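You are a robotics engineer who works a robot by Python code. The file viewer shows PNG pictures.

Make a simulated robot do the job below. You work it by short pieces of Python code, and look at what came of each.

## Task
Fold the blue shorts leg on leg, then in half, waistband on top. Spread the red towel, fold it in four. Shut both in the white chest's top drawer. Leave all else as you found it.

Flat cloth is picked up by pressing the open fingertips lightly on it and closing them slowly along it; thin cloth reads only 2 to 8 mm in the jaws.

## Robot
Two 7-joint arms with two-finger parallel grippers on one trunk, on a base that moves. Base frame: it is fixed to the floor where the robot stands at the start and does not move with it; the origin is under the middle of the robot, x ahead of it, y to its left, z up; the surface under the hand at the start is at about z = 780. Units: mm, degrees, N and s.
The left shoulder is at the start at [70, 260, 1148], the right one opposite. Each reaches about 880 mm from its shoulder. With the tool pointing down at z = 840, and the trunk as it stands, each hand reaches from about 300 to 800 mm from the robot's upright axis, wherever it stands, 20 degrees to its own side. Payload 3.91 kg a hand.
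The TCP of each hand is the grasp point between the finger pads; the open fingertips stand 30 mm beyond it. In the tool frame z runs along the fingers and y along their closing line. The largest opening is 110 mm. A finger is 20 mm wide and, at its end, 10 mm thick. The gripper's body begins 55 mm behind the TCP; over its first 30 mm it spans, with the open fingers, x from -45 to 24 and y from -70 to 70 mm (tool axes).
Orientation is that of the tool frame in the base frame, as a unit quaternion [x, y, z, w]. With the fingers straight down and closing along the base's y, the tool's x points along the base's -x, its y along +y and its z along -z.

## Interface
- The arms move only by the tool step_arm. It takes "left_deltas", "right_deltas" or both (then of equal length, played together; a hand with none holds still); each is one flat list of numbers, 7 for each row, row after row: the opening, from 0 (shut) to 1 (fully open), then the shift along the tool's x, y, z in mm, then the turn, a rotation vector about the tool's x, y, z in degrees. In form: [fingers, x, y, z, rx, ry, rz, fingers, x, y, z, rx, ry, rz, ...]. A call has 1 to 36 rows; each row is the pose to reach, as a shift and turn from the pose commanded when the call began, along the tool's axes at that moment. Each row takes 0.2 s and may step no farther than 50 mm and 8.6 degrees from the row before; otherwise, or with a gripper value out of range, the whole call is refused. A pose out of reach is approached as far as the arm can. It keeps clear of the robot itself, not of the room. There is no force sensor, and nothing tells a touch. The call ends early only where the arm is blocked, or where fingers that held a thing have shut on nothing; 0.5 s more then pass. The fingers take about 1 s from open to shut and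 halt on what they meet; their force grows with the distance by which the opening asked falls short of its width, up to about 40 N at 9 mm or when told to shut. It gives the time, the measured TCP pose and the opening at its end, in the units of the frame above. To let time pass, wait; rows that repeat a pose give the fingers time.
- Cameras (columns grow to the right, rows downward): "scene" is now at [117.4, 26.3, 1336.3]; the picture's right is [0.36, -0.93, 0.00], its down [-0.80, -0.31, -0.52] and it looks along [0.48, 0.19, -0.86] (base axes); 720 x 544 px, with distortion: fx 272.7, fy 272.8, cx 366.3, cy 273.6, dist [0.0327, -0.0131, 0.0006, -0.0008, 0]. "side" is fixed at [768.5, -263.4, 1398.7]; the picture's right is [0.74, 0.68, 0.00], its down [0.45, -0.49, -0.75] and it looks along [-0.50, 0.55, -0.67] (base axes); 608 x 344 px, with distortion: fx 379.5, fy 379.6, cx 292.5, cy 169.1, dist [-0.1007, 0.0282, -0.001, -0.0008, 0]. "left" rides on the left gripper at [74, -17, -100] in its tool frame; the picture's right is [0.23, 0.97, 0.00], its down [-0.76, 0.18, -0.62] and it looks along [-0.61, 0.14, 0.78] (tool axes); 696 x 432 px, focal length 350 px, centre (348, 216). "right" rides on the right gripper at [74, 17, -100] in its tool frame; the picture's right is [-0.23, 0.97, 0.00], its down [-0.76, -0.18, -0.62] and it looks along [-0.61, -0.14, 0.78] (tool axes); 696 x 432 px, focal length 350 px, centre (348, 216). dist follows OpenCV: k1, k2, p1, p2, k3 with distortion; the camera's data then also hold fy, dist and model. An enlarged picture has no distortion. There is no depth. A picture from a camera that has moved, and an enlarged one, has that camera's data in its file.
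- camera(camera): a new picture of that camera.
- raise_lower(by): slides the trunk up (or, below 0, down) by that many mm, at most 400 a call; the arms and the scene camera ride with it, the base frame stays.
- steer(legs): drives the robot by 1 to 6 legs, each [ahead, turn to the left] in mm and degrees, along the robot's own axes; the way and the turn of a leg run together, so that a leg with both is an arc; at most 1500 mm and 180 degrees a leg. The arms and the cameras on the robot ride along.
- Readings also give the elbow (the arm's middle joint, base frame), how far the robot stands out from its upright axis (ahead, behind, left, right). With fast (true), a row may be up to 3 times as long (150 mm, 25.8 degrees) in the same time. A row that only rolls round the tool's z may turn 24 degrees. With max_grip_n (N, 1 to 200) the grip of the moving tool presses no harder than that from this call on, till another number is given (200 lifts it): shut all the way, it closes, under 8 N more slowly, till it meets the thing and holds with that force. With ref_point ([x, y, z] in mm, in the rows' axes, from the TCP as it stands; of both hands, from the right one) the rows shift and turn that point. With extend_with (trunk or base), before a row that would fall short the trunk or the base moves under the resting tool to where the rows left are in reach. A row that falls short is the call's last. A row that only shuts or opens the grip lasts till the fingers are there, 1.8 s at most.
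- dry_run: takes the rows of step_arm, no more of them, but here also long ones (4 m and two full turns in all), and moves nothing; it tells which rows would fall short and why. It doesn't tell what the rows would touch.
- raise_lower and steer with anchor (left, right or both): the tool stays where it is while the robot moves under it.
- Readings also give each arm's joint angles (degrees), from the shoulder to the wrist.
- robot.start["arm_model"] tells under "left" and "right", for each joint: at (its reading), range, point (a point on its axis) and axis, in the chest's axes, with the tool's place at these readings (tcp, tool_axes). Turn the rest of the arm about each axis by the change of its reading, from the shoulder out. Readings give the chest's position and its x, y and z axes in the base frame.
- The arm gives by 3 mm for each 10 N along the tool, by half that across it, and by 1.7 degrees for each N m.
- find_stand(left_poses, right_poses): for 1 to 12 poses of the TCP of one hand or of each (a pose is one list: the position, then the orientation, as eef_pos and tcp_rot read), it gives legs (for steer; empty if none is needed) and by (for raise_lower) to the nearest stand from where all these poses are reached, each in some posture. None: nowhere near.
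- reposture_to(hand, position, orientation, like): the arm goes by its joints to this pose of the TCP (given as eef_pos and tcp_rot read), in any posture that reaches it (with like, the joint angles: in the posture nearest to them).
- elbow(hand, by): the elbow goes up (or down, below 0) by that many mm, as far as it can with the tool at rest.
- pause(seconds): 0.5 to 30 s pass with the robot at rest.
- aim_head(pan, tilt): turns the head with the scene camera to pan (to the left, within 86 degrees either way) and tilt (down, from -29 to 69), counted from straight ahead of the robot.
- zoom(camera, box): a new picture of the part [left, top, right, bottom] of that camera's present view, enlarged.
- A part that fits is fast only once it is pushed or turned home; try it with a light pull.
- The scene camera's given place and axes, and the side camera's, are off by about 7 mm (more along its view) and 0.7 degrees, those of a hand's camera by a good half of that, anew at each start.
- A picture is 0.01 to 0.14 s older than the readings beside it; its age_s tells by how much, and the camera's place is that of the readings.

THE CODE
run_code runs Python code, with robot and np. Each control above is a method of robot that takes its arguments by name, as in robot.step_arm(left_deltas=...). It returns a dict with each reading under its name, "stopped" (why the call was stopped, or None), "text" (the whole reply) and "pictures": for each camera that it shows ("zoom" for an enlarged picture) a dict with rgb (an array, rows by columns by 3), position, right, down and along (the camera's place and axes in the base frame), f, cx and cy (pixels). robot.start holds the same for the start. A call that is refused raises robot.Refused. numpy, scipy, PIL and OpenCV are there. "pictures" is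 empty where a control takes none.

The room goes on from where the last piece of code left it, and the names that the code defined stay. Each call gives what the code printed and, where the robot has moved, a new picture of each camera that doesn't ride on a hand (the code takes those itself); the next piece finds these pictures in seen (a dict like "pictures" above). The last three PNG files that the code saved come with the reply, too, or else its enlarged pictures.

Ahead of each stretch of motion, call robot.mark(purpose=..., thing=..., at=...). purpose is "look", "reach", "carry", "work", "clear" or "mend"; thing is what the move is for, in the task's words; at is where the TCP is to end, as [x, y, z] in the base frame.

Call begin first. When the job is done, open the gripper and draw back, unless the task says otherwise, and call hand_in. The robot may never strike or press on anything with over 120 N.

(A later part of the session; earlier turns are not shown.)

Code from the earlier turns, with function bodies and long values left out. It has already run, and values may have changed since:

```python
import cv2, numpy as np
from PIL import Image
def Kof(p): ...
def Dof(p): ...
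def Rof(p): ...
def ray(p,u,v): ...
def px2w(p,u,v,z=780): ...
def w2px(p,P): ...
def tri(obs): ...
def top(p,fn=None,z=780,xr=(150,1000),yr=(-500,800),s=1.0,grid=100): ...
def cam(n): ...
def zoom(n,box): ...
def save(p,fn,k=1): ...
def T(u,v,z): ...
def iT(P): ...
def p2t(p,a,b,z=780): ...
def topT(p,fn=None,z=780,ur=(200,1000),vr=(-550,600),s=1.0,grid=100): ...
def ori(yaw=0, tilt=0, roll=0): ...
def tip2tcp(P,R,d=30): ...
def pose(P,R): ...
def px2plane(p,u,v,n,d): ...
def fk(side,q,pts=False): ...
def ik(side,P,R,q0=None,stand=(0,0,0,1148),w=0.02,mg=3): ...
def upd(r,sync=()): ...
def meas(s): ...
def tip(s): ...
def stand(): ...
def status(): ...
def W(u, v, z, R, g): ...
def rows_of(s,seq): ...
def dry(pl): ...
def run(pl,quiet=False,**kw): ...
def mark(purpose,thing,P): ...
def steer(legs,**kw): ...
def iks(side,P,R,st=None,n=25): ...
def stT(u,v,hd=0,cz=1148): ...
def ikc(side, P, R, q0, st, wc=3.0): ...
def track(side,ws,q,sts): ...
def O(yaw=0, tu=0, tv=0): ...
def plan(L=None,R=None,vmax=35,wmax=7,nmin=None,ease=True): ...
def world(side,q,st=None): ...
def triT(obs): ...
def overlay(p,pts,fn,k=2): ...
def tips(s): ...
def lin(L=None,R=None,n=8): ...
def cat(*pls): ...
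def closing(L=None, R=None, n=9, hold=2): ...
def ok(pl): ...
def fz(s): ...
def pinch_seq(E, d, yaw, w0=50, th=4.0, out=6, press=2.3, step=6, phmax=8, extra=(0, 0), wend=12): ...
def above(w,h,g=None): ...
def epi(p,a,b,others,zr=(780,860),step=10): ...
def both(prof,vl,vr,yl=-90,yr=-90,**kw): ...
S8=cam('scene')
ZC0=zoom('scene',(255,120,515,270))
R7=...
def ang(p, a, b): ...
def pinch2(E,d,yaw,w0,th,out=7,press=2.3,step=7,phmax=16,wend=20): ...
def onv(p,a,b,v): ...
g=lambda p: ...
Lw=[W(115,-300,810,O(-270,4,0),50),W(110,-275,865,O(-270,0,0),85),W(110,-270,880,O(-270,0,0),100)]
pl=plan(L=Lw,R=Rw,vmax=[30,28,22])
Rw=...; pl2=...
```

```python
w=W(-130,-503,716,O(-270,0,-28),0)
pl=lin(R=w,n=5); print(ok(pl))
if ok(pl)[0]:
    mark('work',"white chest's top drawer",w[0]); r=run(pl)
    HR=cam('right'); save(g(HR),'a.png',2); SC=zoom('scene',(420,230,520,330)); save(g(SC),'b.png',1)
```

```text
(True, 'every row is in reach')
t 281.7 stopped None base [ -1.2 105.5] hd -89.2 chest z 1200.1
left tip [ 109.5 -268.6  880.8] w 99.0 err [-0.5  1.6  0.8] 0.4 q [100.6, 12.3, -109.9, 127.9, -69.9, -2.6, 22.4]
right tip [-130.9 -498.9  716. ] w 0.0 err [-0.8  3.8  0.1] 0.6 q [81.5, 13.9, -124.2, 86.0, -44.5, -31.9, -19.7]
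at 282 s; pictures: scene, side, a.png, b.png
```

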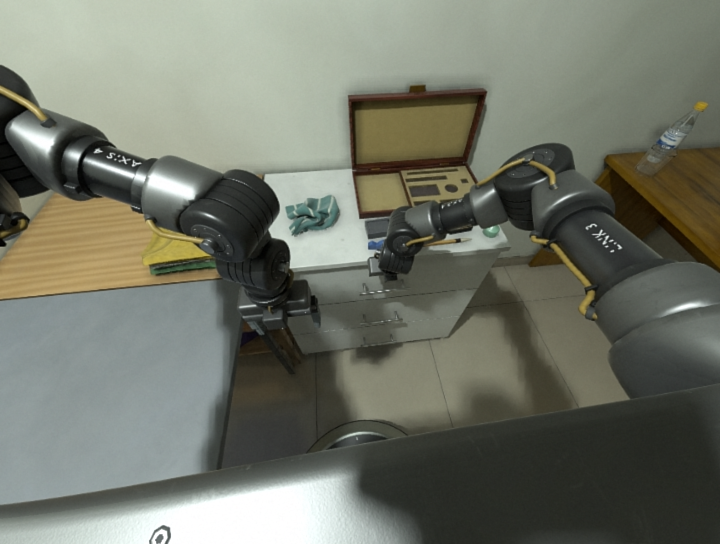

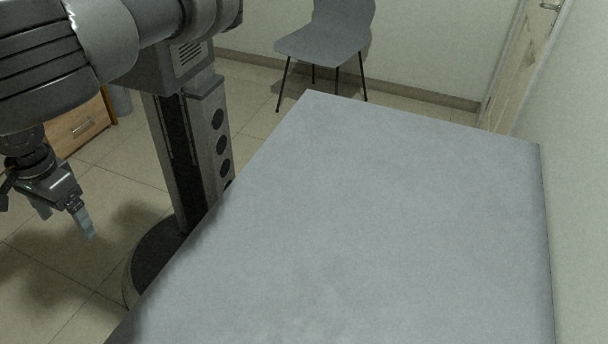

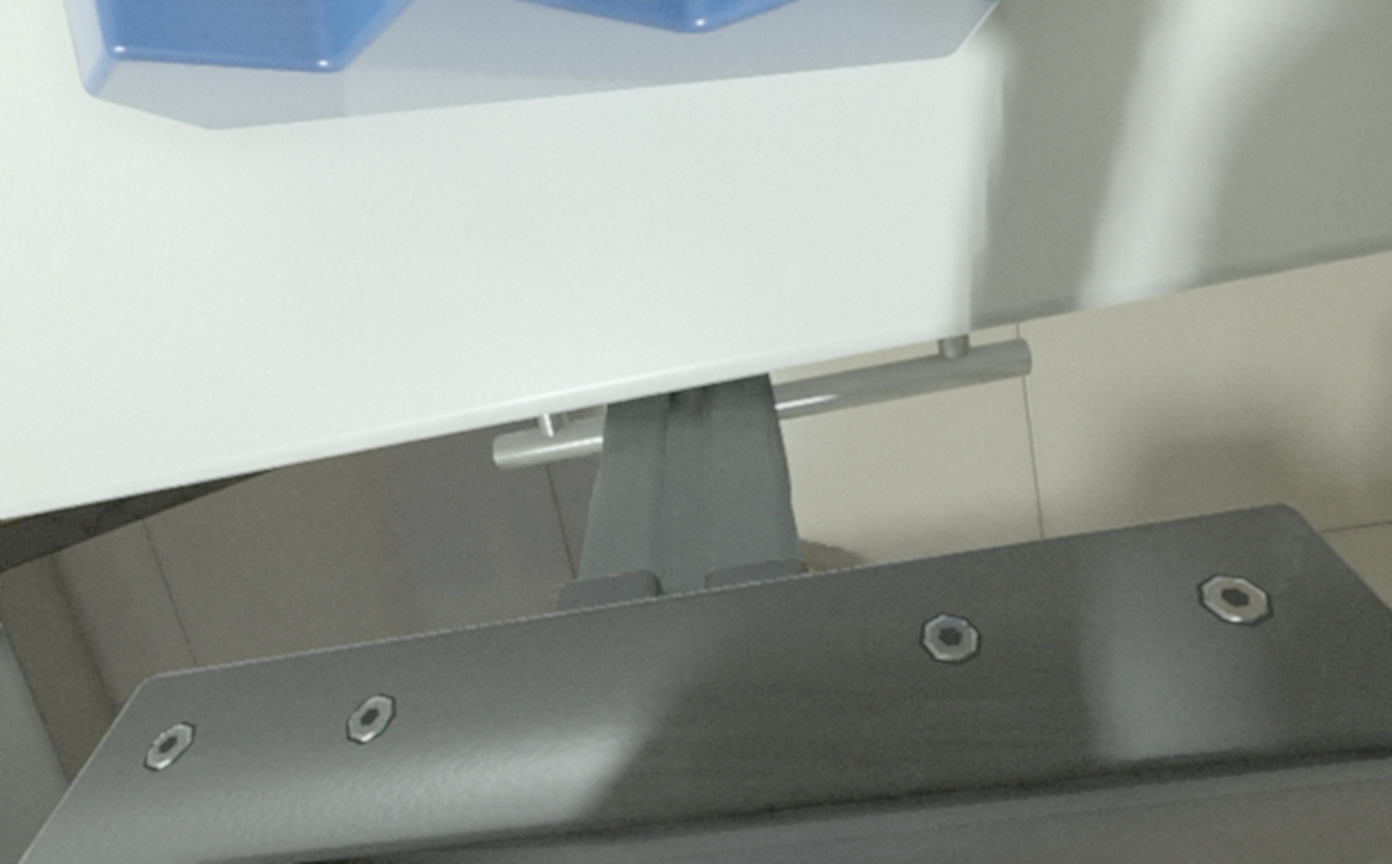

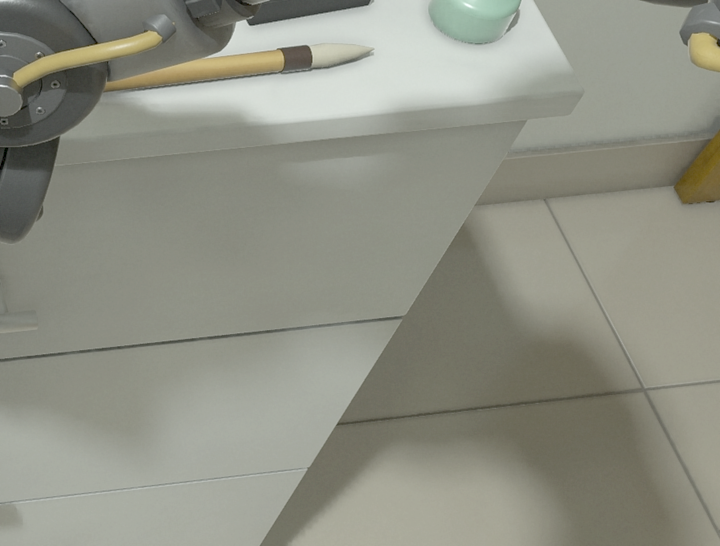

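```python
Zc=zoom('scene',(455,270,495,310)); save(g(Zc),'a.png',1)
im=Image.fromarray(g(ZC0)['rgb']).crop((540,420,700,546)).resize((800,630),Image.BICUBIC); im.save('b.png')
print(r['text'][:900])
```

```text
clock: 281.7
left_eef_pos: [191.7, -217.4, 910.8]
left_tcp_rot: [0.815, -0.58, 0.003, 0.002]
left_gripper_width: 99.0
left_joint angles: [100.6, 12.3, -109.9, 127.9, -69.9, -2.6, 22.4]
left_elbow: [411.0, -206.0, 1259.0]
right_eef_pos: [36.0, -501.1, 742.6]
right_tcp_rot: [0.793, -0.561, 0.193, 0.139]
right_gripper_width: 0.0
right_joint angles: [81.5, 13.9, -124.2, 86.0, -44.5, -31.9, -19.7]
right_elbow: [-191.0, -420.0, 1128.0]
right joints allow a turn about the tool's z of: [360.0, -160.0]
trunk travel left (down, up): [-710.0, 230.0]
robot x, y, heading: [-35.8, 99.3, -70.0]
stands out: [630.0, 280.0, 390.0, 400.0]
chest position: [-34.6, 103.6, 1200.1]
chest axes: [[0.3425, -0.9395, 0.0015], [0.9395, 0.3425, 0.0001], [-0.0006, 0.0014, 1.0]]
head pan, tilt: [-8.1, 55.0]
at 282 s; pictures: a.png, b.png
```

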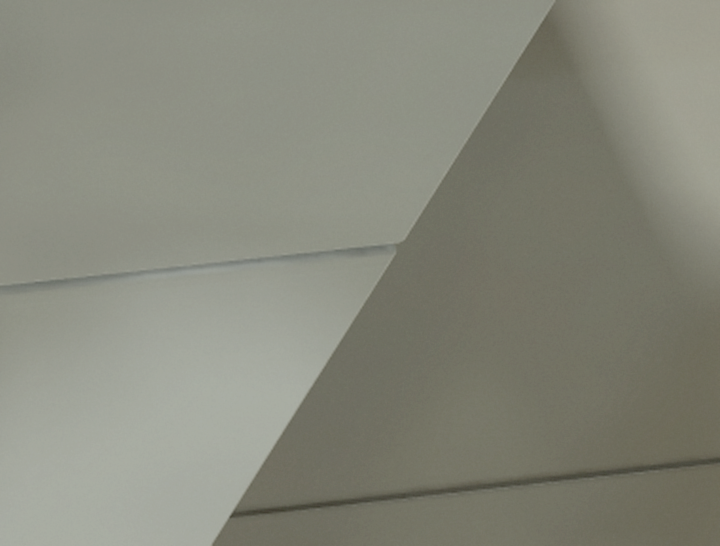

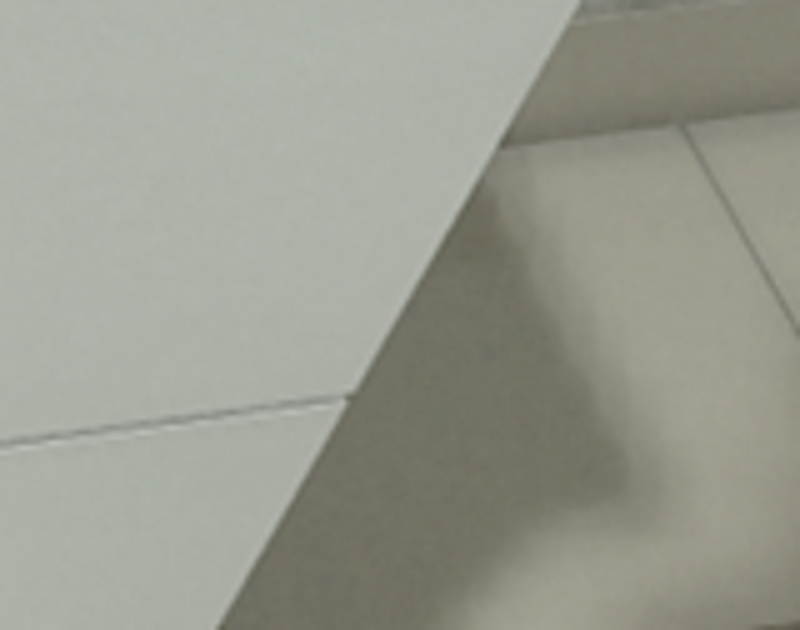

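```python
w=W(-130,-507,716,O(-270,0,-28),0)
pl=lin(R=w,n=2)
mark('work',"white chest's top drawer",w[0]); r=run(pl)
Zc2=zoom('scene',(455,270,495,310)); save(g(Zc2),'a.png',1)
```

```text
t 282.3 stopped None base [ -1.1 105.6] hd -89.2 chest z 1200.1
left tip [ 109.6 -268.2  881.1] w 99.0 err [-0.4  2.1  1.1] 0.4 q [100.7, 12.3, -109.9, 127.9, -69.9, -2.5, 22.4]
right tip [-130.7 -498.9  716. ] w 0.0 err [-0.7  7.7  0.2] 0.9 q [81.6, 13.8, -124.2, 85.6, -44.7, -31.3, -19.9]
at 282 s; pictures: scene, side, a.png
```

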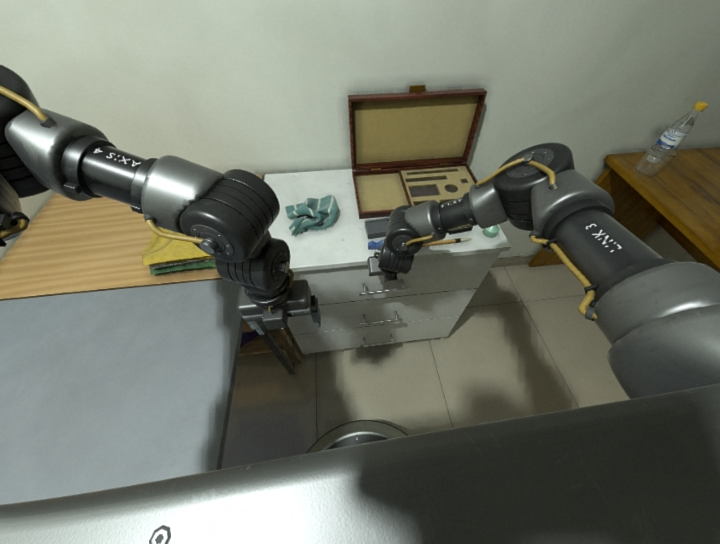

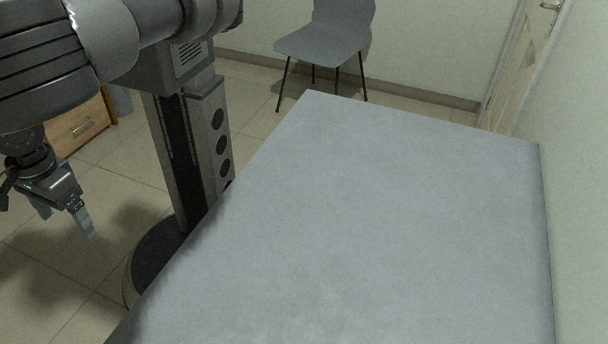

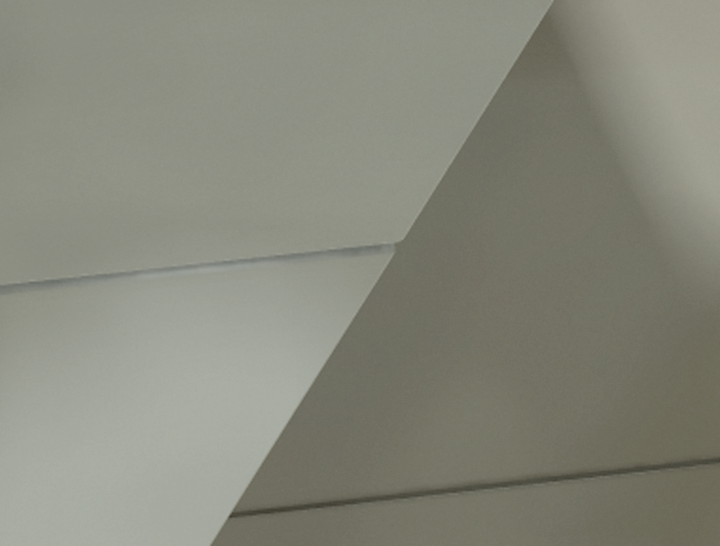

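```python
Rw=[W(-135,-455,722,O(-268,0,-26),10),W(-210,-360,780,O(-255,0,-12),65),W(-290,-300,850,O(-240,0,0),100)]
pl=plan(R=Rw,vmax=[20,35,35]); print(len(pl['right']),ok(pl))
if ok(pl)[0]:
    mark('clear',"white chest's top drawer",Rw[-1][0]); r=run(pl)
    ZE=zoom('scene',(270,150,530,360)); save(ZE,'a.png',1)
    A=topT(ZC0,None,z=785,ur=(-540,280),vr=(-900,-470),s=1,grid=50);B=topT(ZE,None,z=785,ur=(-540,280),vr=(-900,-470),s=1,grid=50)
    Image.fromarray(np.vstack([np.rot90(A,1),np.rot90(B,1)])).save('b.png')
    save(robot.start['pictures']['side'],'c.png',1)
```

```text
11 (True, 'every row is in reach')
t 284.8 stopped None base [ -1.2 105.5] hd -89.2 chest z 1200.5
left tip [ 109.7 -269.8  880.3] w 99.0 err [-0.3  0.3  0.3] 0.3 q [100.6, 12.3, -109.9, 127.9, -69.9, -2.6, 22.4]
right tip [-290.6 -299.   849.4] w 100.4 err [-0.7  1.  -0.6] 0.2 q [103.3, 43.7, -124.4, 128.2, -64.0, -7.3, -39.2]
at 285 s; pictures: scene, side, a.png, b.png, c.png
```

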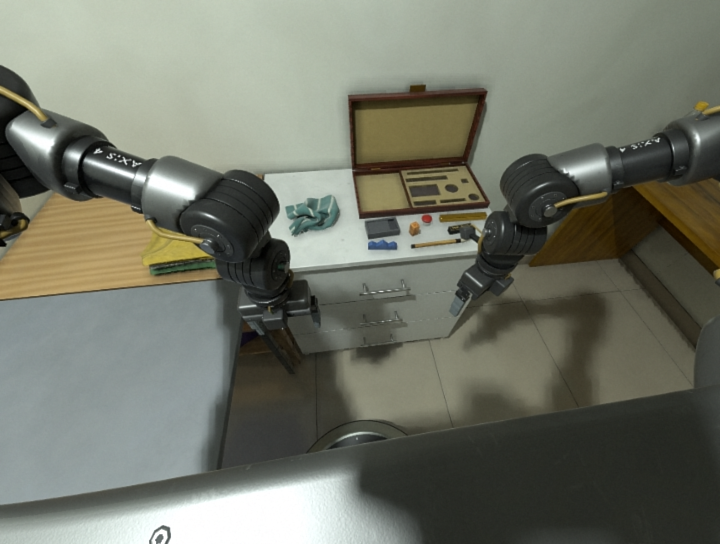

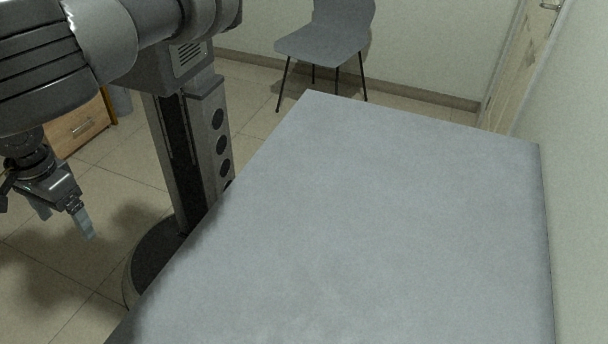

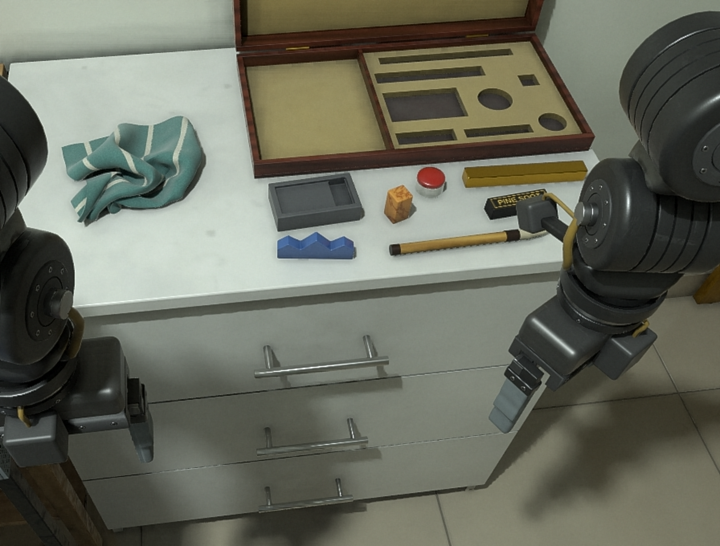

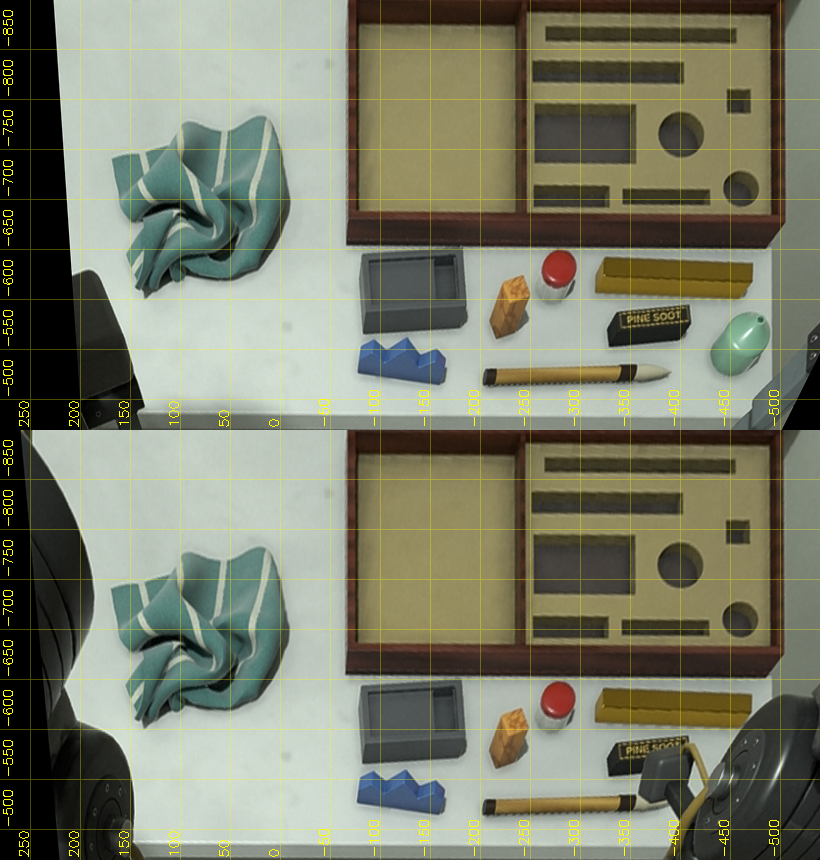

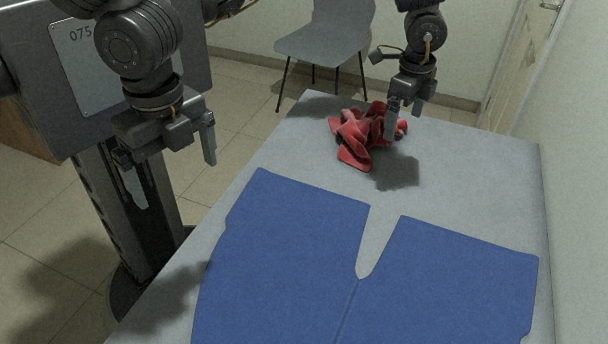

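Request:
hand_in()

```text
Handed in.
```

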